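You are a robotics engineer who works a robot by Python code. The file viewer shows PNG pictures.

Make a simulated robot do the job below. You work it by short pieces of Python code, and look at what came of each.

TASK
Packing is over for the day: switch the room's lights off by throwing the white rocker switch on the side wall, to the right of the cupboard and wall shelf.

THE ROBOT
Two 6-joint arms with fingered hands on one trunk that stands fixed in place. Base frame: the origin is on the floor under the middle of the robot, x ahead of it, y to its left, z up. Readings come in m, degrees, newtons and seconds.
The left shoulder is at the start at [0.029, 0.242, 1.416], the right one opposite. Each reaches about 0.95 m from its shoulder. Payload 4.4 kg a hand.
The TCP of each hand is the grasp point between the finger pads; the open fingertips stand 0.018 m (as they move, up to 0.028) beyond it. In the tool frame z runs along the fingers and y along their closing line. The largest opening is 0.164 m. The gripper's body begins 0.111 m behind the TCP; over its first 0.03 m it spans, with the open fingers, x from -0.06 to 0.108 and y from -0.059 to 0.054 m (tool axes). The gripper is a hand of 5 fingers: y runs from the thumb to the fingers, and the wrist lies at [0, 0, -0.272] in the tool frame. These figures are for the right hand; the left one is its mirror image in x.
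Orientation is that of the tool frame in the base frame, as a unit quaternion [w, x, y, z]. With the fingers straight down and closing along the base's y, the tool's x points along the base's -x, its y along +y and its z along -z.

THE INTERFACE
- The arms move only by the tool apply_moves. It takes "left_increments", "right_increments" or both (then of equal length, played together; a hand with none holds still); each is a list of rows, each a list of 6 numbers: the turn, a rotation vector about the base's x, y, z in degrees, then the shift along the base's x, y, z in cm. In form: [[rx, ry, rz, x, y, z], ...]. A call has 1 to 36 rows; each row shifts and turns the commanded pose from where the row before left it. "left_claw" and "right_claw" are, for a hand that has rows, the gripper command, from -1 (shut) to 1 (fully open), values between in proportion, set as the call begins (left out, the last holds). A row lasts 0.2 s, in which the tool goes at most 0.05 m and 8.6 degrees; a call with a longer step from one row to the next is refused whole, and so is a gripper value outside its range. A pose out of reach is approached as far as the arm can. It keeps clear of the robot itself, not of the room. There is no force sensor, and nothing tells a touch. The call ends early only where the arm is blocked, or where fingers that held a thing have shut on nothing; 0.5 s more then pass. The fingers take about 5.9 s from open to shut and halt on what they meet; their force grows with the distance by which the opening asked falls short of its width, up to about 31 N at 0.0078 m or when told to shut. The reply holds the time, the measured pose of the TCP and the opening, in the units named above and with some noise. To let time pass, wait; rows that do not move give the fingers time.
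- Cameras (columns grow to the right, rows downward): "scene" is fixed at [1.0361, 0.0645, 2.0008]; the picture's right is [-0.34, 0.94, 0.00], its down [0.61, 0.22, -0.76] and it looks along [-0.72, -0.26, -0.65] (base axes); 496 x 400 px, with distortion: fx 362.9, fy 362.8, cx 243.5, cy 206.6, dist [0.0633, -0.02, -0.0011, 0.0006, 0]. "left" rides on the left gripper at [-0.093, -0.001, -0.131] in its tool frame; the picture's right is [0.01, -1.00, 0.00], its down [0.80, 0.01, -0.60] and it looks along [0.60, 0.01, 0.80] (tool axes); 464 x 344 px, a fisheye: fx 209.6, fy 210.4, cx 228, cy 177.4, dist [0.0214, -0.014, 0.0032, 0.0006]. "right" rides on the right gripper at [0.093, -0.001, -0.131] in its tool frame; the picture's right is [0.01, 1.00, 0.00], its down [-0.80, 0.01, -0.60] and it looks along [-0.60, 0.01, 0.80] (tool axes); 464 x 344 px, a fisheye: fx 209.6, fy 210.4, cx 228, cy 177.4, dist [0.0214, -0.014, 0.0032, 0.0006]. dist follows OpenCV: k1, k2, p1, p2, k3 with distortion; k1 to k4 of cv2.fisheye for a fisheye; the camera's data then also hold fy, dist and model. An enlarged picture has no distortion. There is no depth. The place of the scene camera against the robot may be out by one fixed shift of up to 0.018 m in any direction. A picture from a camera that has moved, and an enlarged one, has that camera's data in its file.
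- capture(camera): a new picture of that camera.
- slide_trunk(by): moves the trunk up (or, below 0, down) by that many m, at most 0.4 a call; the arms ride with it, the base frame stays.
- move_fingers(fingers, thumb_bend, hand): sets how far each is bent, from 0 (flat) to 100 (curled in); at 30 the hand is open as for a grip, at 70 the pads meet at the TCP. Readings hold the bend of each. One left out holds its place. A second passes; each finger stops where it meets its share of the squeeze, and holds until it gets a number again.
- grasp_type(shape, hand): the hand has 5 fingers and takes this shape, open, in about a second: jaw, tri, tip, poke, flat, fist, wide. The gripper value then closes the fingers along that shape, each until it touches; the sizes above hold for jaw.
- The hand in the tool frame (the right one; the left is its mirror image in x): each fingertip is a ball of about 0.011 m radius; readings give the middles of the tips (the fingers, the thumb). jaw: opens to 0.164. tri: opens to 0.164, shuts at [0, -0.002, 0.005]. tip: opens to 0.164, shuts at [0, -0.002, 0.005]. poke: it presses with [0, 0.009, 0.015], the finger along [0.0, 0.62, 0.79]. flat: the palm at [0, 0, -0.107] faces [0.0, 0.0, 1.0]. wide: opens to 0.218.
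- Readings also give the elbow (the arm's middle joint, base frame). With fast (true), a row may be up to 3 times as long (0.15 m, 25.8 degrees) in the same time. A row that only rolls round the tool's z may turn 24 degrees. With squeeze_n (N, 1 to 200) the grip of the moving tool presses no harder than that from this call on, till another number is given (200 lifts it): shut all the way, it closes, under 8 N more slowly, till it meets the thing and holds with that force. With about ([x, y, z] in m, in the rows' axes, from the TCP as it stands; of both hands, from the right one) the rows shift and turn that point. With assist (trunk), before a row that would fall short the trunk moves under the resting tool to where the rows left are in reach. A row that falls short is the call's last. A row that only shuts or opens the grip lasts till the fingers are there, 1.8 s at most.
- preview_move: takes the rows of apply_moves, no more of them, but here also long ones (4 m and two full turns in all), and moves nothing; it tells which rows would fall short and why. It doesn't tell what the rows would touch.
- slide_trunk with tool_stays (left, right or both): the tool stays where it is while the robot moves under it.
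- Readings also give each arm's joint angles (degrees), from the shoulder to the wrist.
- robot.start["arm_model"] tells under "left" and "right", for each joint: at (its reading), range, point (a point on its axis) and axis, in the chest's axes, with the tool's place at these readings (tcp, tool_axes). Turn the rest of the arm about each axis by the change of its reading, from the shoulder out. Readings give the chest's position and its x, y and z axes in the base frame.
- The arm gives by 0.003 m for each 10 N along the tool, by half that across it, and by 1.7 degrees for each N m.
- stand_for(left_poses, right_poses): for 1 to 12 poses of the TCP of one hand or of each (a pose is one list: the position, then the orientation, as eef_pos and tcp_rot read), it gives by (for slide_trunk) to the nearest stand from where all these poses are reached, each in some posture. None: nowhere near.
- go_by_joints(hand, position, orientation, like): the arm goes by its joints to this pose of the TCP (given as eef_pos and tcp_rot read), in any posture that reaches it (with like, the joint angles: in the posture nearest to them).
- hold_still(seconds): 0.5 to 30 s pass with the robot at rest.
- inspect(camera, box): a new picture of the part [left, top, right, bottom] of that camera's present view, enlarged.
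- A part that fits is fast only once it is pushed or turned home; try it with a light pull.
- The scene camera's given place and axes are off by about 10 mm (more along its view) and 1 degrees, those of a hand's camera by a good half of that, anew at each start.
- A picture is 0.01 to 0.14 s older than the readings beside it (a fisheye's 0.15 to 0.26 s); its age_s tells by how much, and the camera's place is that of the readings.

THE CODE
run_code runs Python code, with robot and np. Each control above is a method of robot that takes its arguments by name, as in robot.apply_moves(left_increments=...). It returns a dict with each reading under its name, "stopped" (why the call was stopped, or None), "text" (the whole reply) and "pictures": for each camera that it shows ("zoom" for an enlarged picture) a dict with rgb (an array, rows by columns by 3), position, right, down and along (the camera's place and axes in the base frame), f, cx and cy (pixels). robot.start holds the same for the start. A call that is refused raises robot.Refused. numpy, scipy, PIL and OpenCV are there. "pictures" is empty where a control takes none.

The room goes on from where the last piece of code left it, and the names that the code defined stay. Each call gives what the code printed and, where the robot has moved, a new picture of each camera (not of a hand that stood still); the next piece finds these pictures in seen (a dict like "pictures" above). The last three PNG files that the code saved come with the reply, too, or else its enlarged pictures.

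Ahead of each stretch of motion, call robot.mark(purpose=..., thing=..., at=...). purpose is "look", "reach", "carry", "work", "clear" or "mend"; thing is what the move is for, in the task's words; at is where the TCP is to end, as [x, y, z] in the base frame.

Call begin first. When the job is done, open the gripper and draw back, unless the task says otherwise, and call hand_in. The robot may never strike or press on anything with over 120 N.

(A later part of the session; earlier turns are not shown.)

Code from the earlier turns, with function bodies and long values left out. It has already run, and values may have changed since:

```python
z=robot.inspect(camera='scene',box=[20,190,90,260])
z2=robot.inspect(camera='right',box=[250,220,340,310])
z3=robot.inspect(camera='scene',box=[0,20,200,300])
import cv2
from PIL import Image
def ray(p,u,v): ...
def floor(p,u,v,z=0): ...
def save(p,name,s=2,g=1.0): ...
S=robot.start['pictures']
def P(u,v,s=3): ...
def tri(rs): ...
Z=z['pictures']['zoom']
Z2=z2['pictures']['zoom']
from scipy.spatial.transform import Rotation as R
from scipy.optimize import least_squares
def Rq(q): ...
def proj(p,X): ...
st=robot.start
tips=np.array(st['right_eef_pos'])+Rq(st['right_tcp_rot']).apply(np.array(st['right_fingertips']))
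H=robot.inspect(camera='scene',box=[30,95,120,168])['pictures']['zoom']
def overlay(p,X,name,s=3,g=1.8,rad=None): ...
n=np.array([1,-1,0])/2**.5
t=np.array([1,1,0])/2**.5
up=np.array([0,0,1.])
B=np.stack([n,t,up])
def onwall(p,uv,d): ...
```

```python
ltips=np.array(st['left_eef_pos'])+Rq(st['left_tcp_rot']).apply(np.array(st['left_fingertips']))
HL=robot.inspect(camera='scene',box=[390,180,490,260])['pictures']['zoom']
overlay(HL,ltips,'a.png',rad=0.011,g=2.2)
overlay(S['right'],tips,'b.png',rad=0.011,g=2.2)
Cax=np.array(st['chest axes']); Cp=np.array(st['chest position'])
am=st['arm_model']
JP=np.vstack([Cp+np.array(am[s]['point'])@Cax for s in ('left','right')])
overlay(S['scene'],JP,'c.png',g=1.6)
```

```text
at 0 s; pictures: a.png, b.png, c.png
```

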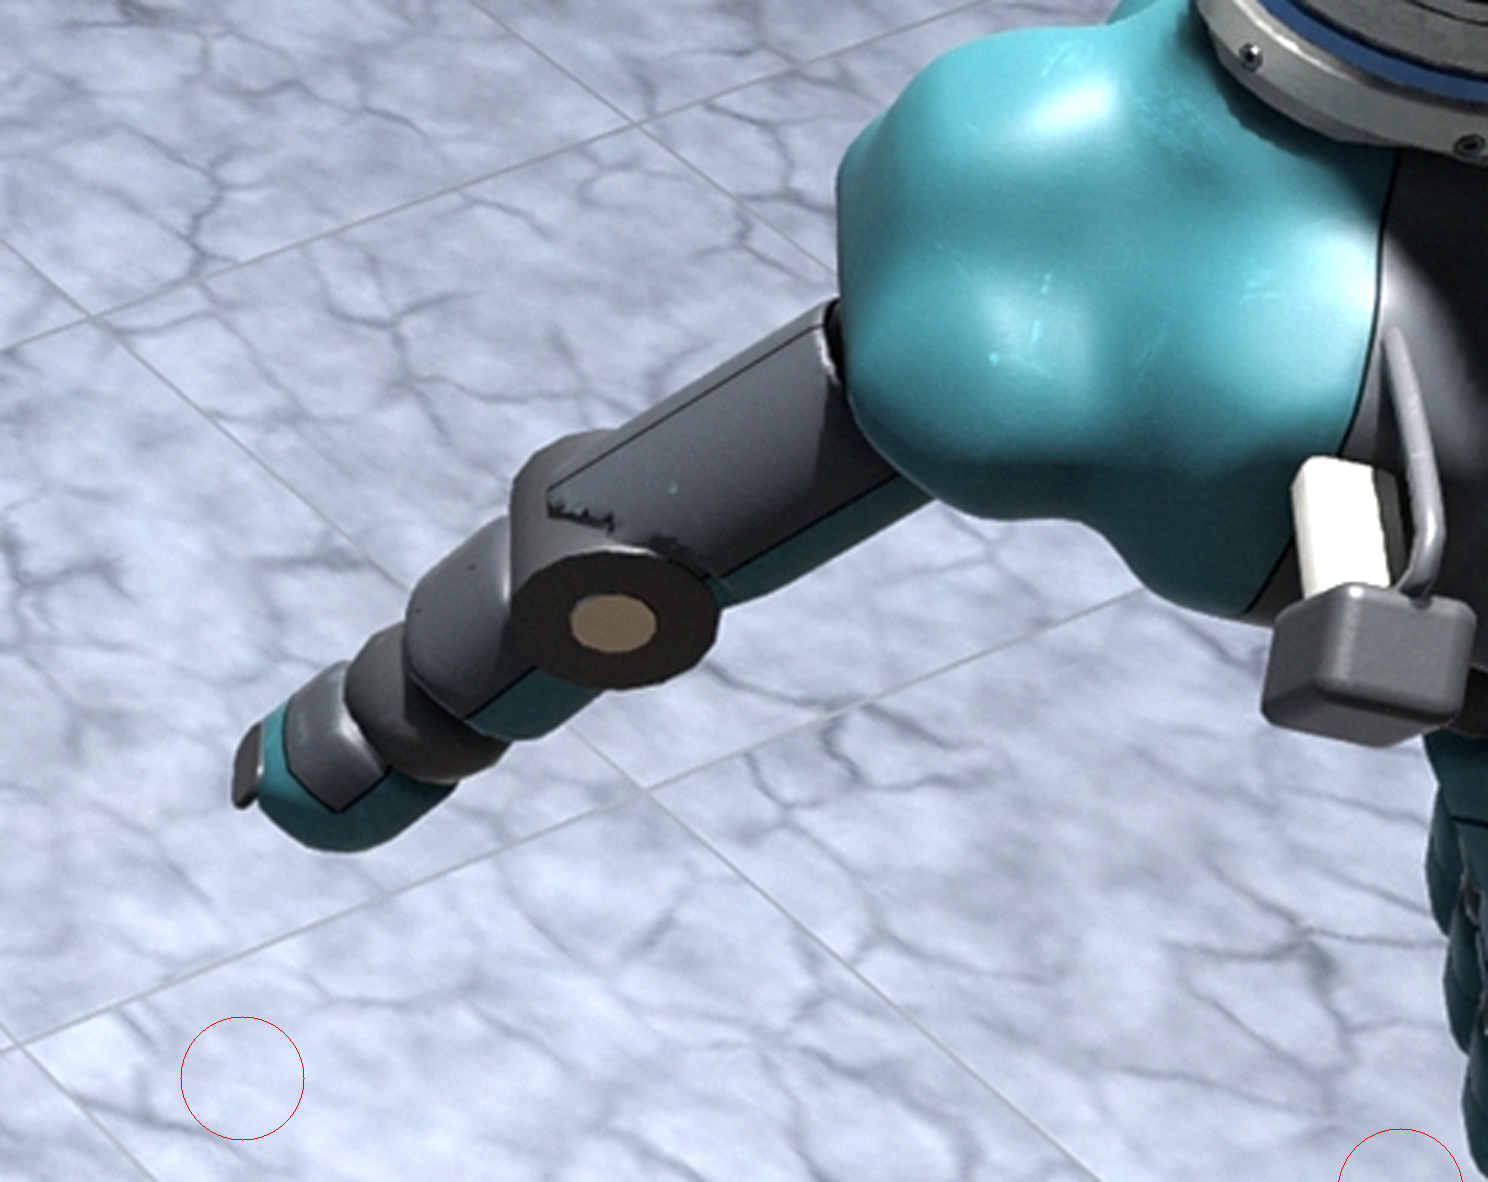

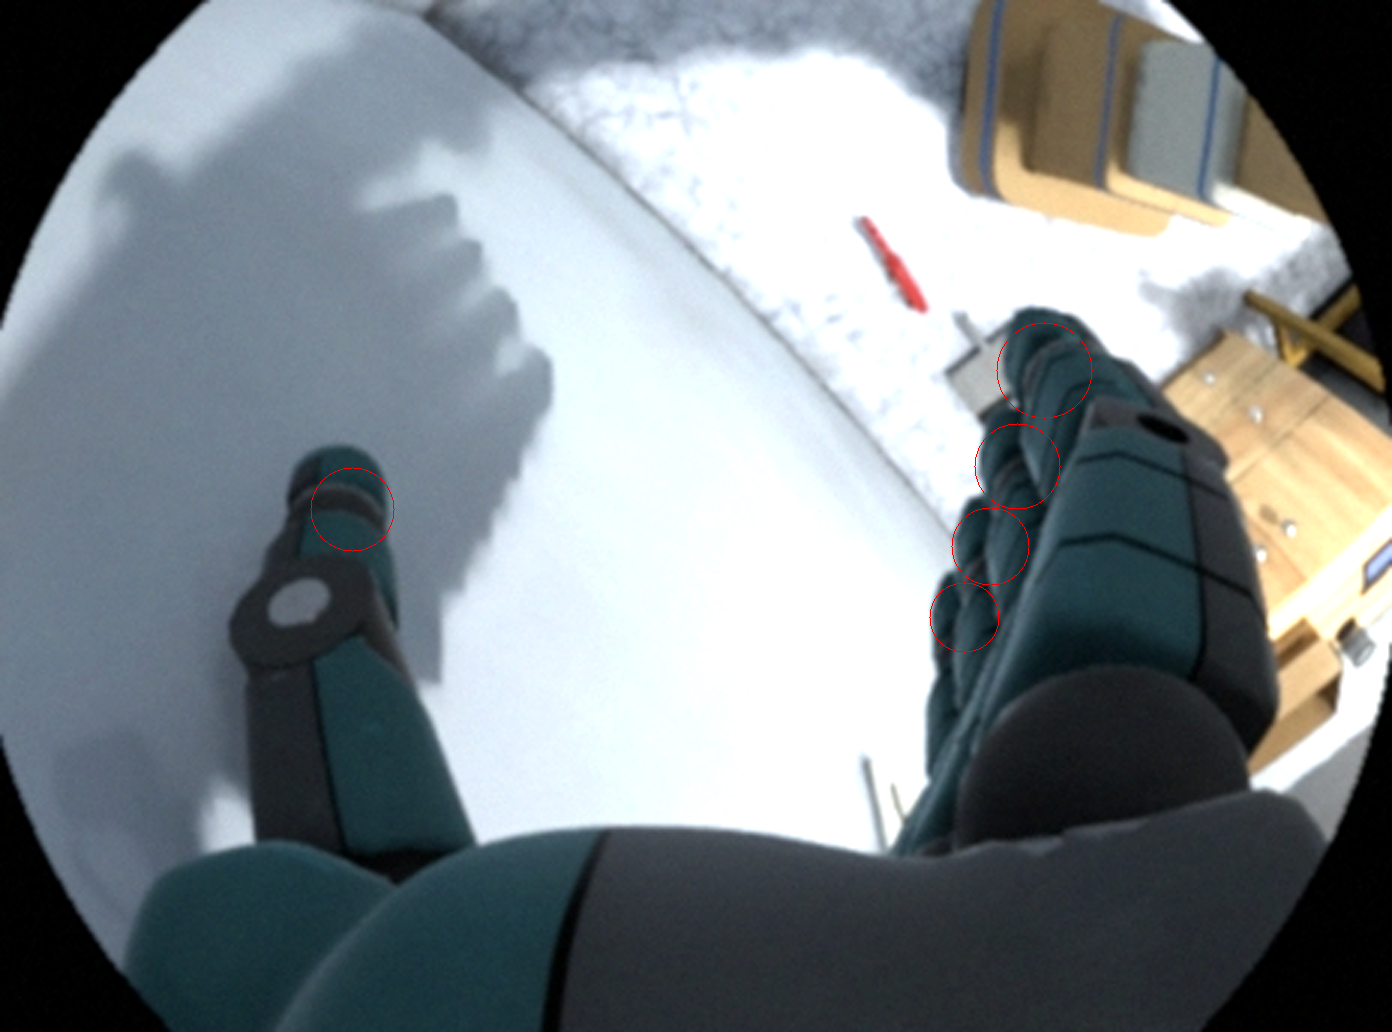

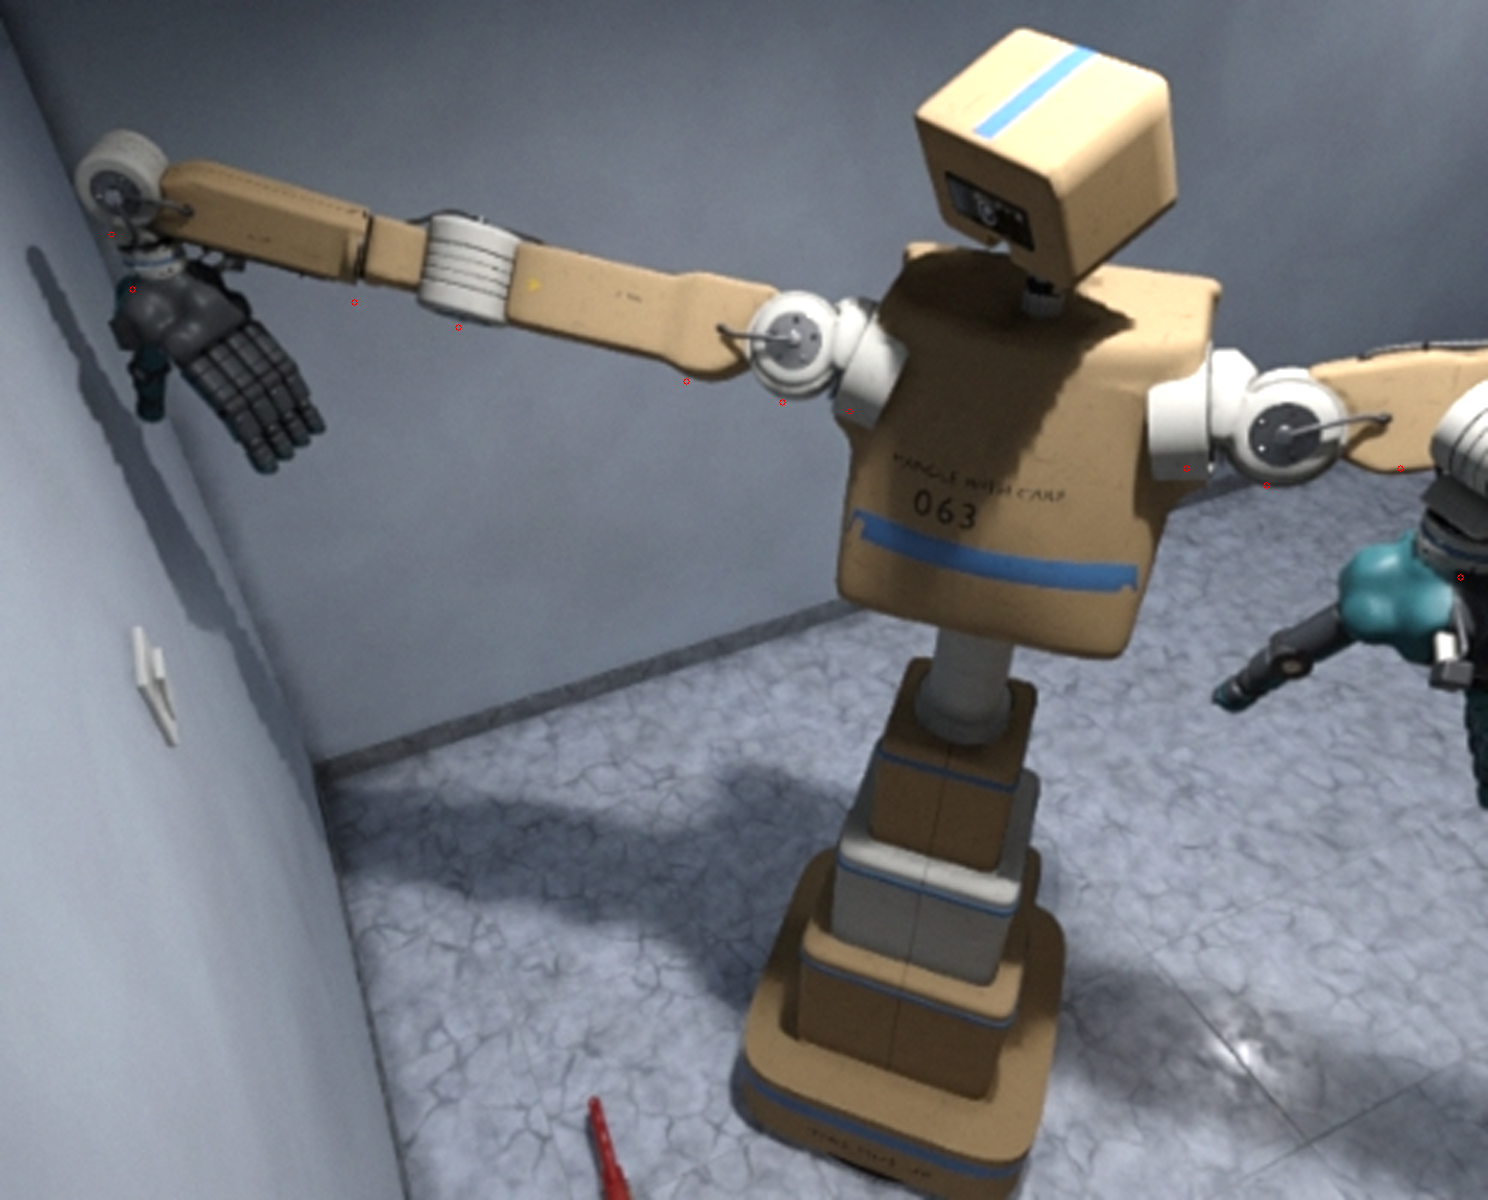

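```python
def corr(p,x):
    q=dict(p); r=R.from_rotvec(x[:3])
    for k in ('right','down','along'): q[k]=r.apply(p[k])
    q['position']=np.array(p['position'])+x[3:6]; return q
obs=[(H,tips[4],P(347,688)),(H,tips[3],P(945,962)),(H,tips[2],P(1037,888)),(H,tips[1],P(1124,817)),(H,tips[0],P(1207,748)),(HL,ltips[4],P(335,783)),
     (S['scene'],JP[1],P(1283,428)),(S['scene'],JP[8],P(799,343)),(S['scene'],JP[12],P(125,176)),(S['scene'],JP[10],P(472,269))]
wts=[1/2]*6+[1/1.]*4
def res(x):
    r=[(proj(corr(p,x),X)[0]-np.array(uv))*w for (p,X,uv),w in zip(obs,wts)]
    return np.concatenate(r+[x[:3]/0.03,x[3:]/0.015])
fit=least_squares(res,np.zeros(6)); xs=fit.x; print(np.degrees(xs[:3]),xs[3:],fit.fun.round(1))
Sc=corr(S['scene'],xs); Zc=corr(Z,xs)
print(np.array([B@floor(Sc,*P(*p)) for p in [(322,790),(345,900),(375,1040),(408,1195)]]).round(3))
for d in (0.87,0.88,0.89,0.90,0.91):
    print(d)
    print(' scene plate',[onwall(Zc,P(*q),d).round(3) for q in [(607,318),(637,645),(811,988),(731,770)]])
    print(' right plate',[onwall(Z2,P(*q),d).round(3) for q in [(508,408),(618,652),(590,494)]])
```

```text
[ 0.43592628 -2.48415889  0.33845035] [ 0.01436658 -0.00501093 -0.0018828 ] [ 0.2 -0.9  0.3  0.5  0.   0.6 -0.8  0.4 -0.8 -0.1 -1.  -0.2  2.3 -1.
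  0.7  0.5  0.9 -0.2  1.   0.3  0.3 -1.4  0.2  1.  -0.3 -0.1]
[[ 0.906 -1.059  0.   ]
 [ 0.911 -0.739  0.   ]
 [ 0.913 -0.404  0.   ]
 [ 0.915 -0.105  0.   ]]
0.87
 scene plate [array([ 0.87 , -0.031,  1.373]), array([0.87 , 0.044, 1.374]), array([0.87 , 0.048, 1.305]), array([0.87 , 0.03 , 1.334])]
 right plate [array([ 0.87 , -0.186,  1.23 ]), array([ 0.87 , -0.172,  1.265]), array([ 0.87 , -0.164,  1.236])]
0.88
 scene plate [array([ 0.88 , -0.08 ,  1.336]), array([0.88 , 0.   , 1.337]), array([0.88 , 0.005, 1.264]), array([ 0.88 , -0.015,  1.295])]
 right plate [array([ 0.88 , -0.164,  1.216]), array([ 0.88 , -0.149,  1.253]), array([ 0.88 , -0.142,  1.223])]
0.89
 scene plate [array([ 0.89 , -0.128,  1.299]), array([ 0.89 , -0.043,  1.301]), array([ 0.89 , -0.039,  1.223]), array([ 0.89 , -0.059,  1.256])]
 right plate [array([ 0.89 , -0.143,  1.202]), array([ 0.89 , -0.127,  1.241]), array([ 0.89 , -0.119,  1.209])]
0.9
 scene plate [array([ 0.9  , -0.176,  1.262]), array([ 0.9  , -0.087,  1.264]), array([ 0.9  , -0.082,  1.182]), array([ 0.9  , -0.104,  1.217])]
 right plate [array([ 0.9  , -0.121,  1.188]), array([ 0.9  , -0.104,  1.23 ]), array([ 0.9  , -0.096,  1.195])]
0.91
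 scene plate [array([ 0.91 , -0.224,  1.225]), array([ 0.91 , -0.131,  1.227]), array([ 0.91 , -0.126,  1.141]), array([ 0.91 , -0.149,  1.177])]
 right plate [array([ 0.91 , -0.099,  1.174]), array([ 0.91 , -0.082,  1.218]), array([ 0.91 , -0.073,  1.181])]
at 0 s; pictures: none, as the robot has not moved
```

```python
M=am['right']; q0=np.array(M['at']); rng=np.array(M['range'])
def fk(q):
    pts=np.array(M['point']+[M['tcp']]); ax=np.array(M['axis']); T=np.array(M['tool_axes']).T.copy()
    for i in range(7):
        if i==2: continue
        r=R.from_rotvec(ax[i]/np.linalg.norm(ax[i])*np.radians(q[i]-q0[i]))
        pts[i+1:]=pts[i]+r.apply(pts[i+1:]-pts[i]); 
        if i<6: ax[i+1:]=r.apply(ax[i+1:])
        T=r.as_matrix()@T
    return Cp+pts@Cax, R.from_matrix(Cax.T@T)
idx=[0,1,3,4,5,6]
def ik(p,r,qi):
    def f(x):
        q=np.zeros(7);q[idx]=x; pts,T=fk(q)
        return np.concatenate([pts[-1]-p,0.2*(T*r.inv()).as_rotvec()])
    s=least_squares(f,np.array(qi)[idx]); q=np.zeros(7);q[idx]=s.x
    return q,np.linalg.norm(s.fun)
p0=np.array(st['right_eef_pos']); r0=Rq(st['right_tcp_rot'])
print(fk(q0)[0][-1],p0)
def ori(roll,tilt=0):
    # roll 0: tool y down ; 90: tool y along +t
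    y=-up*np.cos(np.radians(roll))+t*np.sin(np.radians(roll))
    return R.from_matrix(np.stack([np.cross(y,n),y,n],1))*R.from_rotvec([np.radians(tilt),0,0])
for roll in (0,45,90,-90):
  for d in (0.76,0.87):
    p1=B.T@np.array([d,-0.10,1.255]); r1=ori(roll); q=q0.copy()
    for s in np.linspace(0,1,11)[1:]:
        q,e=ik(p0+(p1-p0)*s,R.from_rotvec((r1*r0.inv()).as_rotvec()*s)*r0,q)
    print(roll,d,q.round(0),round(e,4),np.degrees((r1*r0.inv()).magnitude()).round(), (B@fk(q)[0][3]).round(2))
print(B@p0)
```

```text
[ 0.24013696 -0.8636021   1.31410301] [ 0.2445 -0.8669  1.3096]
0 0.76 [ -63.  158.    0.  125. -169.   95.  179.] 0.0 99.0 [ 0.48 -0.11  1.58]
0 0.87 [  -4.   61.    0.  109. -206.   60.   85.] 0.0 99.0 [ 0.41 -0.37  1.24]
45 0.76 [ -16.   60.    0.  129. -211.   74.  129.] 0.0 90.0 [ 0.37 -0.41  1.24]
45 0.87 [  -4.   61.    0.  109. -206.   60.  129.] 0.0 90.0 [ 0.41 -0.37  1.24]
90 0.76 [ -64.  158.    0.  125. -169.   95.  269.] 0.0 99.0 [ 0.48 -0.11  1.58]
90 0.87 [ -68.  158.    0.  104. -171.   77.  268.] 0.0 99.0 [ 0.49 -0.12  1.56]
-90 0.76 [ -63.  158.    0.  125. -169.   95.   89.] 0.0 149.0 [ 0.48 -0.11  1.58]
-90 0.87 [ -68.  158.    0.  104. -171.   77.   88.] 0.0 149.0 [ 0.49 -0.12  1.57]
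[ 0.78587848 -0.44010326  1.3096    ]
at 0 s; pictures: none, as the robot has not moved
```

```python
robot.mark(purpose='reach',thing='white rocker switch',at=(B.T@np.array([0.86,-0.10,1.255])).round(3).tolist())
r=robot.grasp_type(shape='poke',hand='right'); print(r['text'])
Hp=robot.inspect(camera='scene',box=[20,70,130,168])['pictures']['zoom']; save(Hp,'a.png',2,2.2)
```

```text
t: 1.6
left_eef_pos: [0.2834, 0.3339, 1.2947]
left_tcp_rot: [-0.002, 0.0, 1.0, 0.002]
left_width: 0.1639
left_shape: jaw
left_bend: [30.0, 30.0]
left_fingertips: [[-0.0434, 0.0931, 0.0057], [-0.0143, 0.0925, 0.0055], [0.0139, 0.0929, 0.0055], [0.0426, 0.0927, 0.0063], [-0.0006, -0.0968, 0.0034]]
left_joint angles: [23.4, 110.9, 0.0, 136.9, -59.0, 90.2, -40.3]
left_elbow: [0.0476, 0.567, 1.5503]
right_eef_pos: [0.2443, -0.8671, 1.3098]
right_tcp_rot: [-0.002, -0.001, 1.0, 0.002]
right_width: 0.0
right_shape: poke
right_bend: [63.0, 78.0]
right_fingertips: [[0.0432, 0.0305, -0.0118], [0.0141, 0.0313, -0.0115], [-0.0134, 0.0313, -0.0121], [-0.0428, 0.0313, -0.0122], [-0.0003, 0.0208, -0.0129]]
right_joint angles: [39.6, 94.1, 0.0, 25.3, -122.4, 111.7, 29.7]
right_elbow: [0.1091, -0.5799, 1.4808]
trunk travel left (down, up): [-0.666, 0.075]
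chest position: [0.0047, -0.003, 1.4139]
chest axes: [[1.0, 0.0, -0.0042], [0.0, 1.0, 0.0021], [0.0042, -0.0021, 1.0]]
at 2 s; pictures: scene, right, a.png
```

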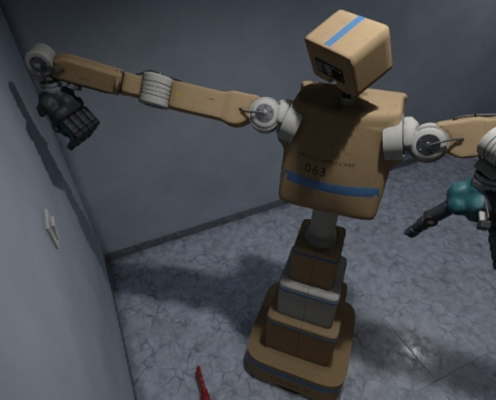

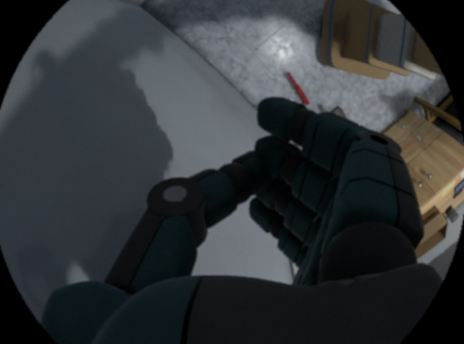

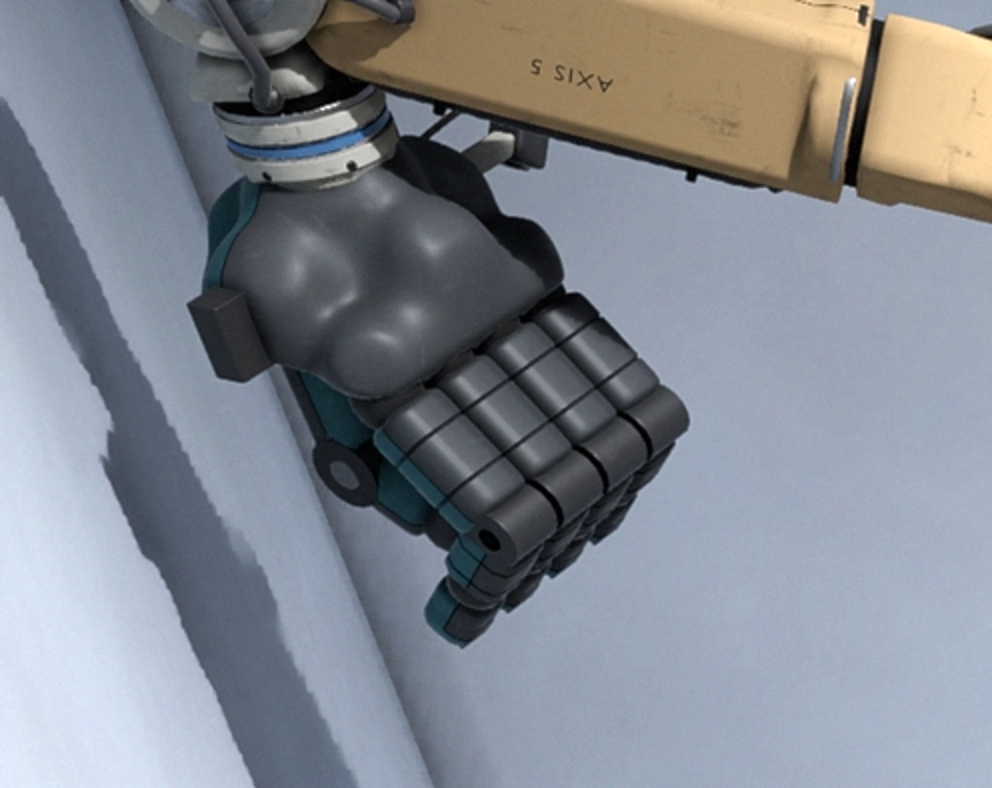

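```python
r=robot.hold_still(seconds=0.5)
for k in ('t','right_bend','right_fingertips','right_width','right_joint angles'): print(k,r[k])
Hh=robot.inspect(camera='right',box=[130,70,370,290])['pictures']['zoom']; save(Hh,'a.png',2,2.5)
```

```text
t 2.1
right_bend [74.0, 73.0]
right_fingertips [[0.0429, 0.0168, -0.0281], [0.0145, 0.016, -0.0284], [-0.0145, 0.0157, -0.0276], [-0.0427, 0.0155, -0.028], [-0.0002, 0.0019, -0.002]]
right_width 0.0
right_joint angles [39.6, 94.1, 0.0, 25.4, -122.4, 111.7, 29.7]
at 2 s; pictures: scene, a.png
```

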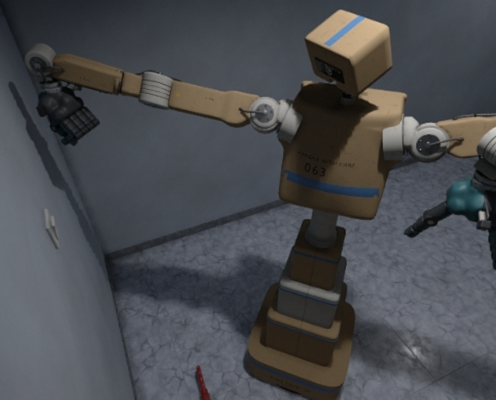

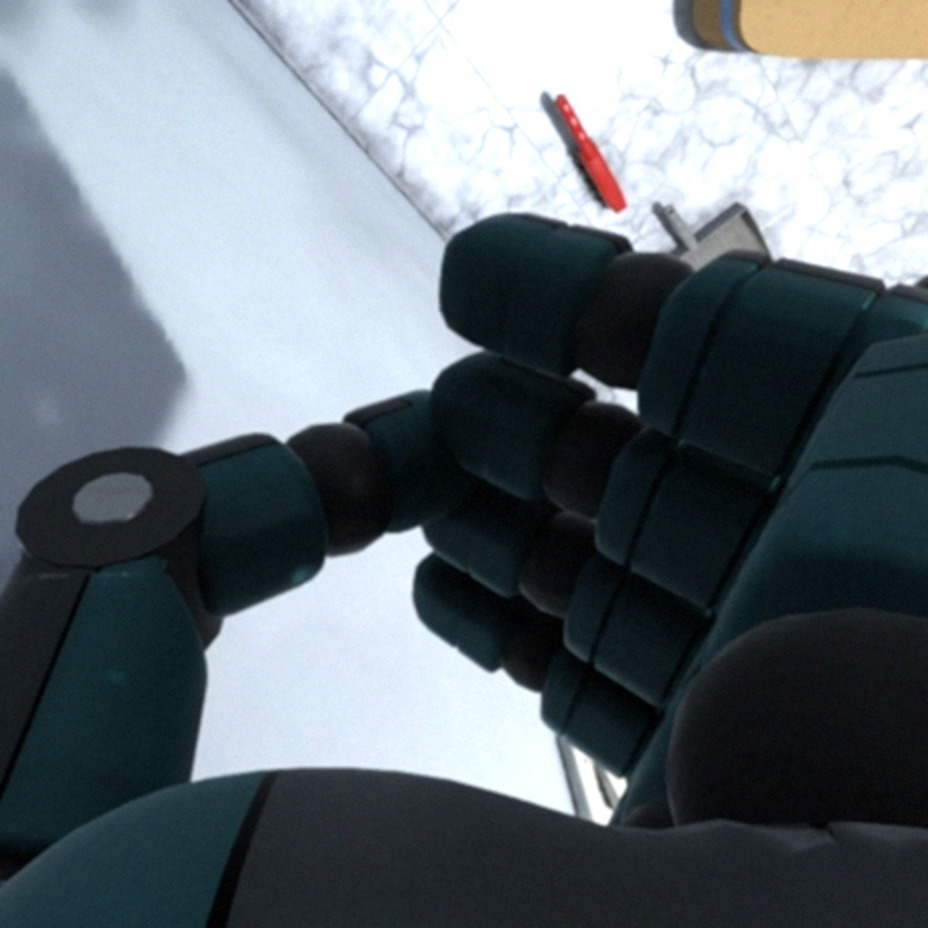

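```python
qc=np.array(r['right_joint angles'])
def ori2(pitch,yaw,roll):
    zz=n*np.cos(np.radians(yaw))+t*np.sin(np.radians(yaw)); zz=zz*np.cos(np.radians(pitch))-up*np.sin(np.radians(pitch))
    a=np.cross(n,zz); s=np.linalg.norm(a)
    return (R.from_rotvec(a/s*np.arcsin(s)) if s>1e-9 else R.identity())*ori(roll)
for dz in (0,-0.15,-0.3):
  print('trunk',dz)
  for pitch in (0,15,25,35):
    for yaw in (-15,0,15,30):
        out=[]
        for d in (0.80,0.88):
            q,e=ik(B.T@np.array([d,-0.10,1.255-dz]),ori2(pitch,yaw,-90),[10,70,0,105,-170,70,0]); out.append(q[idx].round(0))
        print(pitch,yaw,*out)
```

```text
trunk 0
0 -15 [   1.   44.  117. -219.   81.  -20.] [   8.   47.  102. -215.   73.  -17.]
0 0 [ -12.   62.  122. -208.   69.   -4.] [  -3.   61.  107. -206.   59.   -6.]
0 15 [ -28.   84.  120. -213.   56.   26.] [ -15.   75.  105. -210.   41.   16.]
0 30 [ -51.  110.  112. -233.   60.   71.] [ -23.   84.   97. -241.   26.   56.]
15 -15 [   5.   56.  121. -193.   94.  -23.] [  12.   56.  105. -191.   83.  -24.]
15 0 [ -12.   81.  125. -179.   75.    0.] [  -1.   73.  109. -178.   65.  -12.]
15 15 [ -36.  110.  122. -190.   59.   41.] [ -19.   93.  107. -180.   40.   13.]
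15 30 [ -45.  111.  113. -220.   50.   65.] [ -39.  111.   98. -226.   27.   75.]
25 -15 [   9.   64.  120. -175.   99.  -21.] [  16.   61.  104. -176.   89.  -28.]
25 0 [ -13.   96.  123. -159.   71.    6.] [   2.   79.  107. -161.   68.  -17.]
25 15 [ -27.  110.  121. -169.   55.   26.] [ -22.  105.  105. -160.   35.   10.]
25 30 [ -36.  110.  115. -194.   43.   45.] [ -32.  111.   95. -196.   12.   48.]
35 -15 [  12.   71.  116. -158.  101.  -20.] [  20.   65.  100. -163.   92.  -31.]
35 0 [ -15.  111.  119. -140.   61.    9.] [   7.   81.  103. -146.   72.  -25.]
35 15 [ -17.  110.  116. -141.   52.    5.] [ -13.  103.  101. -131.   39.  -17.]
35 30 [ -18.  111.  109. -130.   38.  -11.] [-23. 111.  91. -98.  16. -46.]
trunk -0.15
0 -15 [  11.   68.  125. -195.   98.  -22.] [  17.   65.  109. -196.   85.  -24.]
0 0 [ -16.  110.  128. -177.   82.   25.] [  -3.   91.  113. -181.   67.    3.]
0 15 [ -23.  110.  125. -192.   76.   34.] [ -23.  111.  109. -193.   55.   38.]
0 30 [ -37.  110.  116. -221.   68.   58.] [ -33.  111.   97. -231.   44.   74.]
15 -15 [  18.   78.  123. -168.  105.  -20.] [  24.   71.  107. -175.   93.  -29.]
15 0 [  -2.  110.  124. -152.   80.   10.] [  -6.  110.  110. -152.   61.    6.]
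15 15 [  -5.  110.  124. -156.   73.   11.] [  -8.  111.  106. -154.   49.    5.]
15 30 [ -10.  110.  122. -165.   64.   15.] [ -10.  111.   94. -139.   25.  -13.]
25 -15 [  23.   82.  119. -153.  106.  -21.] [  30.   73.  103. -163.   98.  -34.]
25 0 [   5.  110.  119. -135.   78.   -2.] [   7.  103.  105. -137.   66.  -15.]
25 15 [   6.  111.  116. -130.   71.   -9.] [   0.  111.  100. -125.   50.  -21.]
25 30 [  10.  111.  102. -107.   61.  -37.] [ -1. 111.  84. -84.  37. -66.]
35 -15 [  30.   83.  112. -143.  109.  -26.] [  37.   73.   96. -155.  103.  -41.]
35 0 [  11.  111.  112. -119.   77.  -14.] [  22.   92.   99. -130.   80.  -33.]
35 15 [  12.  111.  106. -111.   71.  -27.] [   4.  111.   93. -106.   53.  -38.]
35 30 [ 12. 111.  92. -89.  65. -54.] [  3. 111.  82. -79.  46. -69.]
trunk -0.3
0 -15 [  30.   83.  121. -175.  103.  -27.] [  34.   74.  106. -182.   90.  -35.]
0 0 [  13.  110.  122. -156.   85.    0.] [   7.  111.  108. -158.   66.   -0.]
0 15 [  13.  110.  120. -155.   78.   -1.] [   7.  111.  104. -157.   55.   -2.]
0 30 [  15.  110.  117. -149.   69.   -6.] [  10.  111.   91. -128.   33.  -32.]
15 -15 [  42.   80.  114. -162.  112.  -37.] [  46.   73.   99. -171.  100.  -46.]
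15 0 [  24.  111.  114. -133.   84.  -16.] [  24.  103.  102. -138.   72.  -26.]
15 15 [  27.  111.  108. -123.   77.  -27.] [  19.  111.   94. -120.   57.  -35.]
15 30 [ 31. 111.  91. -97.  69. -57.] [ 19. 111.  78. -84.  48. -74.]
25 -15 [   2.  143.  104. -104.   67.   -4.] [  55.   70.   91. -167.  106.  -53.]
25 0 [  29.  111.  108. -120.   84.  -25.] [   1.  132.   92. -106.   51.  -21.]
25 15 [  31.  111.  100. -109.   79.  -39.] [  22.  111.   89. -107.   60.  -47.]
25 30 [ 32. 111.  86. -90.  73. -63.] [ 22. 111.  77. -82.  55. -74.]
35 -15 [ -1. 147.  94. -86.  65. -18.] [-19. 152.  74. -74.  54. -29.]
35 0 [  46.   94.  101. -125.  103.  -41.] [ -8. 141.  80. -79.  49. -38.]
35 15 [  33.  111.   95. -100.   81.  -46.] [  46.   92.   83. -118.   86.  -60.]
35 30 [ 33. 111.  84. -86.  77. -64.] [  9. 121.  73. -65.  52. -77.]
at 2 s; pictures: none, as the robot has not moved
```

```python
p0=np.array(r['right_eef_pos']); r0=Rq(r['right_tcp_rot'])
r1=ori2(28,0,-90); p1=B.T@np.array([0.812,-0.10,1.25])
q1,e=ik(p1,r1,[0,80,0,110,-160,70,0]); print(q1.round(1),e)
qs,e=ik(p0,r0,qc); print(qs.round(1),e)
body=np.array([[x,y,z_] for x in (-.064,.064) for y in (-.059,.087) for z_ in (-.173,-0.02)]+[[0,0,.018],[.108,.02,-.111],[.108,-.02,-.111]])
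def path(N):
    out=[]
    for k in range(1,N+1):
        u=k/N; s=0.5*u+0.5*(3*u*u-2*u**3)
        q=qs+(q1-qs)*s; q[1]-=9*np.sin(np.pi*s)
        w=fk(q)[0][5]
        yaw=135*s; pit=62*s**1.9
        rr=R.from_rotvec(-t*np.radians(pit))*R.from_rotvec(up*np.radians(yaw))*R.from_quat([0,1,0,0])
        out.append((w+rr.apply([0,0,0.272]),rr))
    return out
pa=path(26); print(np.degrees((pa[-1][1]*r1.inv()).magnitude()),pa[-1][0]-p1)
def rows(pa,p,rr):
    o=[]
    for pp,r_ in pa:
        o.append(np.concatenate([np.degrees((r_*rr.inv()).as_rotvec()),(pp-p)*100]).round(4).tolist()); p,rr=pp,r_
    return o
rw=rows(pa,p0,r0); q=qs
for (pp,rr),w in zip(pa,rw):
    q,e=ik(pp,rr,q); print((B@pp).round(3),q[idx].round(0),round(e,4),'maxn',((pp+rr.apply(body))@n).max().round(3),np.linalg.norm(w[:3]).round(1),np.linalg.norm(w[3:]).round(1))
print(robot.preview_move(right_increments=rw+[[0,0,0,*(n*2)]]*4)['text'])
```

```text
[  -9.3   93.5    0.   119.9 -154.9   70.1    0.5] 1.0262729910982988e-06
[  50.    91.6    0.    19.1 -134.3  110.9   25.5] 1.0926169220682098e-06
8.563905568892112e-15 [ 2.52046135e-05 -3.43703393e-05  9.65520497e-05]
[ 0.792 -0.429  1.309] [  49.   91.   21. -132.  111.   25.] 0.0 maxn 0.879 2.8 1.3
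[ 0.798 -0.416  1.307] [  47.   90.   24. -130.  111.   24.] 0.0 maxn 0.884 3.4 1.5
[ 0.804 -0.401  1.303] [  45.   90.   27. -128.  112.   23.] 0.0 maxn 0.889 4.0 1.7
[ 0.81  -0.384  1.299] [  44.   89.   30. -125.  112.   22.] 0.0 maxn 0.893 4.4 1.9
[ 0.817 -0.365  1.293] [  41.   88.   34. -123.  111.   21.] 0.0 maxn 0.898 4.9 2.1
[ 0.824 -0.345  1.285] [  39.   87.   38. -120.  110.   20.] 0.0 maxn 0.901 5.3 2.2
[ 0.831 -0.325  1.277] [  37.   86.   42. -118.  109.   18.] 0.0 maxn 0.903 5.6 2.3
[ 0.837 -0.304  1.267] [  34.   85.   46. -115.  107.   17.] 0.0 maxn 0.904 6.0 2.4
[ 0.843 -0.283  1.257] [  32.   85.   50. -113.  105.   15.] 0.0 maxn 0.902 6.3 2.4
[ 0.848 -0.263  1.246] [  29.   84.   55. -112.  102.   13.] 0.0 maxn 0.906 6.5 2.3
[ 0.852 -0.244  1.236] [  26.   84.   60. -111.   99.   11.] 0.0 maxn 0.915 6.8 2.2
[ 0.855 -0.226  1.227] [  23.   84.   65. -110.   95.    8.] 0.0 maxn 0.922 6.9 2.0
[ 0.857 -0.209  1.219] [  20.   84.   69. -110.   92.    6.] 0.0 maxn 0.927 7.1 1.9
[ 0.858 -0.193  1.213] [  17.   84.   74. -111.   88.    4.] 0.0 maxn 0.929 7.2 1.7
[ 0.858 -0.179  1.209] [  15.   84.   79. -112.   84.    2.] 0.0 maxn 0.929 7.3 1.5
[ 0.858 -0.166  1.206] [  12.   85.   84. -114.   81.    0.] 0.0 maxn 0.926 7.3 1.3
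[ 0.856 -0.154  1.205] [   9.   85.   88. -117.   77.   -1.] 0.0 maxn 0.921 7.3 1.2
[ 0.854 -0.143  1.206] [   6.   86.   93. -120.   74.   -2.] 0.0 maxn 0.914 7.2 1.1
[ 0.851 -0.134  1.209] [   4.   87.   97. -124.   72.   -2.] 0.0 maxn 0.905 7.0 1.0
[ 0.847 -0.126  1.213] [   2.   88.  101. -128.   70.   -2.] 0.0 maxn 0.895 6.8 1.0
[ 0.842 -0.119  1.218] [  -1.   89.  105. -133.   69.   -2.] 0.0 maxn 0.883 6.5 1.0
[ 0.837 -0.113  1.224] [  -3.   90.  109. -138.   68.   -1.] 0.0 maxn 0.871 6.1 1.0
[ 0.83  -0.108  1.23 ] [  -5.   91.  112. -143.   68.   -1.] 0.0 maxn 0.858 5.6 1.0
[ 0.824 -0.105  1.237] [  -7.   92.  115. -147.   68.   -0.] 0.0 maxn 0.846 5.1 1.0
[ 0.818 -0.102  1.244] [  -8.   93.  118. -151.   69.    0.] 0.0 maxn 0.835 4.5 1.0
[ 0.812 -0.1    1.25 ] [  -9.   94.  120. -155.   70.    1.] 0.0 maxn 0.828 3.8 0.9
every row is in reach
right fingertips at the last pose, as now bent (base frame): [[0.542, -0.706, 1.303], [0.533, -0.696, 1.277], [0.523, -0.687, 1.252], [0.514, -0.677, 1.227], [0.555, -0.697, 1.253]]
at 2 s; pictures: scene
```

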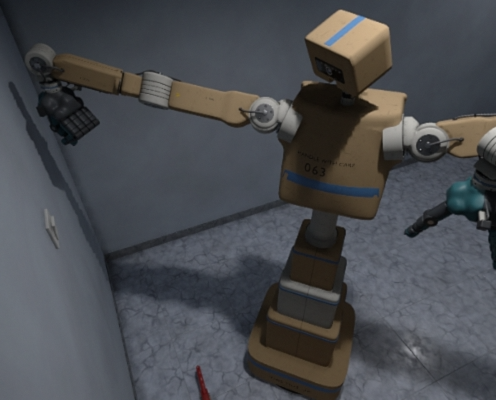

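```python
off=p0-fk(qc)[0][-1]; print(off)
qs=qc.copy(); q1,e=ik(p1-off,r1,q1)
body=np.array([[x,y,z_] for x in (-.064,.064) for y,z_ in ((-.045,-.173),(-.045,-.11),(.054,-.173),(.087,-.03),(0,-.02))]+[[0,0,.018],[0,-.059,-.04],[.108,.02,-.111],[.108,-.02,-.111],[.108,0,-.15]])
N=24
def qpath(a,ss):
    A=a.reshape(3,6); Q=qs+np.outer(ss,q1-qs)
    for k in range(3): Q[:,idx]+=np.outer(np.sin((k+1)*np.pi*ss),A[k])
    return Q
ss=np.linspace(0,1,N+1)
def cost(a):
    Q=qpath(a,ss); F=[fk(q) for q in Q]; Pp=np.array([f[0][-1]+off for f in F]); Rr=R.concatenate([f[1] for f in F])
    mx=np.array([((p+rr.apply(body))@n).max() for p,rr in zip(Pp,Rr)])
    lim=np.maximum(0.85,mx[0]-0.15*ss)
    return np.concatenate([np.diff(Pp,axis=0).ravel()*50,np.degrees((Rr[1:]*Rr[:-1].inv()).as_rotvec()).ravel()/8,np.diff(Q,axis=0).ravel()/10,np.maximum(mx-lim,0)*400,np.maximum(-157-Q[:,4],0),np.maximum(Q[:,5]-111.7+8*np.minimum(ss*4,1),0),np.maximum(Q[:,1]-97,0)])
so=least_squares(cost,np.zeros(18),max_nfev=25)
u=np.linspace(0,1,27)[1:]; Q=qpath(so.x,0.6*u+0.4*(3*u*u-2*u**3))
pa=[(fk(q)[0][-1]+off,fk(q)[1]) for q in Q]; rw=rows(pa,p0,r0)
for (pp,rr),w,q in zip(pa,rw,Q):
    print((B@pp).round(3),q[idx].round(0),'maxn',((pp+rr.apply(body))@n).max().round(3),(B@rr.apply([0,0,1])).round(2),np.linalg.norm(w[:3]).round(1),np.linalg.norm(w[3:]).round(1))
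print(robot.preview_move(right_increments=rw+[[0,0,0,*(n*2)]]*4)['text'])
```

```text
[ 0.00418677 -0.00336337 -0.00501385]
[ 0.784 -0.444  1.303] [  36.   95.   26. -119.  111.   26.] maxn 0.86 [-0.    0.01 -1.  ] 3.9 0.8
[ 0.782 -0.449  1.297] [  32.   95.   26. -115.  110.   22.] maxn 0.857 [-0.    0.01 -1.  ] 4.4 0.8
[ 0.78  -0.452  1.29 ] [  29.   96.   27. -111.  109.   18.] maxn 0.852 [-0.    0.02 -1.  ] 4.7 0.7
[ 0.779 -0.454  1.285] [  24.   96.   28. -107.  108.   14.] maxn 0.848 [-0.    0.02 -1.  ] 4.8 0.6
[ 0.779 -0.453  1.28 ] [  21.   97.   30. -103.  106.   10.] maxn 0.845 [-0.    0.01 -1.  ] 4.9 0.5
[ 0.78  -0.449  1.274] [  17.   97.   32. -100.  105.    7.] maxn 0.843 [-0.01 -0.01 -1.  ] 5.0 0.7
[ 0.782 -0.441  1.268] [ 14.  97.  36. -99. 105.   6.] maxn 0.842 [-0.01 -0.03 -1.  ] 5.1 1.1
[ 0.784 -0.427  1.261] [ 12.  97.  41. -98. 104.   5.] maxn 0.843 [-0.02 -0.08 -1.  ] 5.4 1.5
[ 0.787 -0.41   1.254] [ 10.  97.  48. -99. 103.   6.] maxn 0.846 [-0.02 -0.13 -0.99] 5.7 1.9
[ 0.79  -0.389  1.247] [   9.   96.   55. -101.  103.    8.] maxn 0.849 [-0.   -0.2  -0.98] 6.2 2.2
[ 0.793 -0.365  1.242] [   9.   95.   63. -105.  103.   10.] maxn 0.85 [ 0.03 -0.27 -0.96] 6.8 2.4
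[ 0.796 -0.34   1.239] [   8.   94.   71. -109.  102.   12.] maxn 0.85 [ 0.1  -0.34 -0.94] 7.3 2.5
[ 0.8   -0.315  1.238] [   8.   94.   79. -113.  102.   13.] maxn 0.848 [ 0.18 -0.39 -0.9 ] 7.7 2.5
[ 0.802 -0.292  1.238] [   7.   93.   86. -118.  101.   14.] maxn 0.845 [ 0.27 -0.43 -0.86] 7.9 2.4
[ 0.804 -0.27   1.239] [   6.   93.   92. -122.  100.   14.] maxn 0.84 [ 0.36 -0.44 -0.82] 7.8 2.2
[ 0.806 -0.251  1.24 ] [   5.   92.   98. -126.   99.   13.] maxn 0.834 [ 0.45 -0.44 -0.78] 7.6 1.9
[ 0.807 -0.234  1.241] [   3.   92.  103. -130.   97.   12.] maxn 0.827 [ 0.53 -0.43 -0.73] 7.3 1.7
[ 0.809 -0.219  1.241] [   1.   93.  106. -133.   94.   10.] maxn 0.829 [ 0.6  -0.4  -0.69] 6.9 1.5
[ 0.811 -0.205  1.242] [  -1.   93.  109. -136.   91.    9.] maxn 0.832 [ 0.66 -0.37 -0.66] 6.5 1.4
[ 0.814 -0.191  1.243] [  -3.   94.  112. -139.   88.    7.] maxn 0.833 [ 0.71 -0.33 -0.62] 6.1 1.4
[ 0.816 -0.176  1.244] [  -5.   95.  114. -142.   85.    6.] maxn 0.835 [ 0.76 -0.28 -0.59] 5.7 1.5
[ 0.817 -0.161  1.245] [  -6.   95.  116. -145.   81.    6.] maxn 0.835 [ 0.8  -0.22 -0.56] 5.4 1.5
[ 0.818 -0.145  1.247] [  -8.   96.  117. -147.   78.    5.] maxn 0.834 [ 0.83 -0.17 -0.53] 5.0 1.6
[ 0.817 -0.129  1.249] [  -9.   97.  119. -150.   74.    5.] maxn 0.833 [ 0.86 -0.11 -0.5 ] 4.7 1.6
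[ 0.815 -0.114  1.25 ] [ -11.   98.  120. -152.   71.    5.] maxn 0.831 [ 0.87 -0.05 -0.48] 4.3 1.5
[ 0.812 -0.1    1.25 ] [ -12.   98.  121. -154.   69.    5.] maxn 0.828 [ 0.88  0.   -0.47] 3.8 1.4
every row is in reach
right fingertips at the last pose, as now bent (base frame): [[0.542, -0.706, 1.303], [0.533, -0.696, 1.277], [0.523, -0.687, 1.253], [0.514, -0.677, 1.227], [0.555, -0.697, 1.253]]
at 2 s; pictures: scene
```

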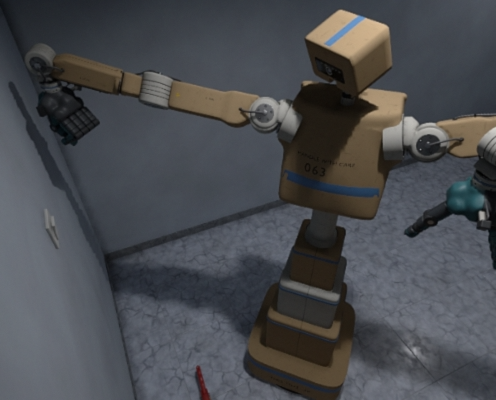

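```python
robot.mark(purpose='reach',thing='white rocker switch',at=p1.round(3).tolist())
r=robot.apply_moves(right_increments=rw); print(r['text'])
A1=r['pictures']['right']
S1=robot.inspect(camera='scene',box=[30,190,113,257])['pictures']['zoom']
R1=robot.inspect(camera='right',box=[150,40,310,200])['pictures']['zoom']
def tipsof(r): return np.array(r['right_eef_pos'])+Rq(r['right_tcp_rot']).apply(np.array(r['right_fingertips']))
overlay(corr(S1,xs),tipsof(r),'a.png',rad=0.011,g=1.8); overlay(R1,tipsof(r),'b.png',rad=0.011,g=1.5)
```

```text
t: 7.9
left_eef_pos: [0.2821, 0.336, 1.2946]
left_tcp_rot: [-0.001, 0.0, 1.0, 0.001]
left_width: 0.1639
left_shape: jaw
left_bend: [30.0, 30.0]
left_fingertips: [[-0.0434, 0.0931, 0.0057], [-0.0143, 0.0925, 0.0055], [0.0139, 0.0929, 0.0055], [0.0426, 0.0927, 0.0063], [-0.0006, -0.0968, 0.0034]]
left_joint angles: [23.5, 111.2, 0.0, 137.1, -58.8, 89.9, -40.1]
left_elbow: [0.0474, 0.567, 1.5553]
right_eef_pos: [0.5037, -0.6399, 1.2489]
right_tcp_rot: [0.196, 0.794, -0.328, 0.474]
right_width: 0.0
right_shape: poke
right_bend: [77.0, 70.0]
right_fingertips: [[0.0428, 0.0097, -0.0321], [0.0138, 0.0092, -0.0318], [-0.0134, 0.0083, -0.0315], [-0.0437, 0.0092, -0.0326], [0.0001, 0.0002, 0.0027]]
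right_joint angles: [-11.2, 97.1, 0.0, 121.2, -153.8, 69.2, 4.2]
right_elbow: [0.0354, -0.5958, 1.4532]
right joints allow a turn about the tool's z of: [170.0, -170.0]
trunk travel left (down, up): [-0.666, 0.075]
chest position: [0.0054, -0.001, 1.4148]
chest axes: [[1.0, 0.0, -0.0045], [0.0, 1.0, 0.0009], [0.0045, -0.0009, 1.0]]
Traceback (most recent call last):
  File "code13", line 4, in <module>
    A1=r['pictures']['right']
       ~~~~~~~~~~~~~^^^^^^^^^
KeyError: 'right'
at 8 s; pictures: scene, right
```

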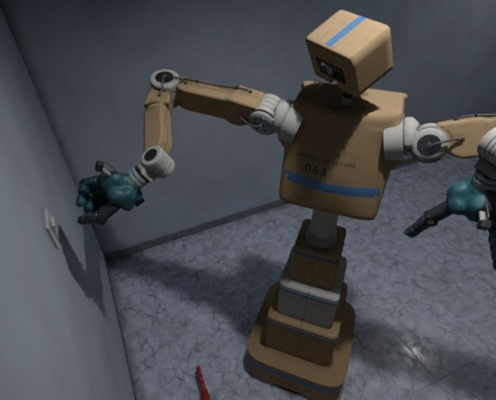

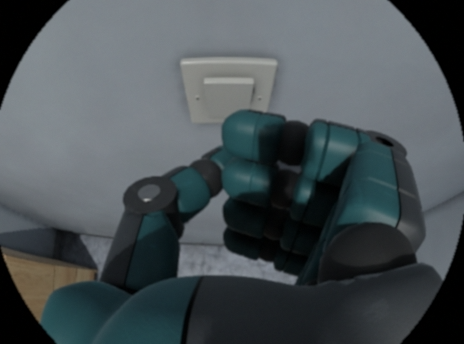

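```python
A1=seen['right']; rA=r
S1=robot.inspect(camera='scene',box=[30,190,113,257])['pictures']['zoom']
R1=robot.inspect(camera='right',box=[150,40,310,200])['pictures']['zoom']
def tipsof(r): return np.array(r['right_eef_pos'])+Rq(r['right_tcp_rot']).apply(np.array(r['right_fingertips']))
overlay(corr(S1,xs),tipsof(r),'a.png',rad=0.011,g=1.8); overlay(R1,tipsof(r),'b.png',rad=0.011,g=1.5)
print((tipsof(r)@B.T).round(4), B@np.array(r['right_eef_pos']))
```

```text
[[ 0.8007 -0.106   1.3018]
 [ 0.7872 -0.1055  1.2761]
 [ 0.7746 -0.1047  1.252 ]
 [ 0.7592 -0.1056  1.2259]
 [ 0.8111 -0.0965  1.2477]] [ 0.80864731 -0.09630794  1.2489    ]
at 8 s; pictures: a.png, b.png
```

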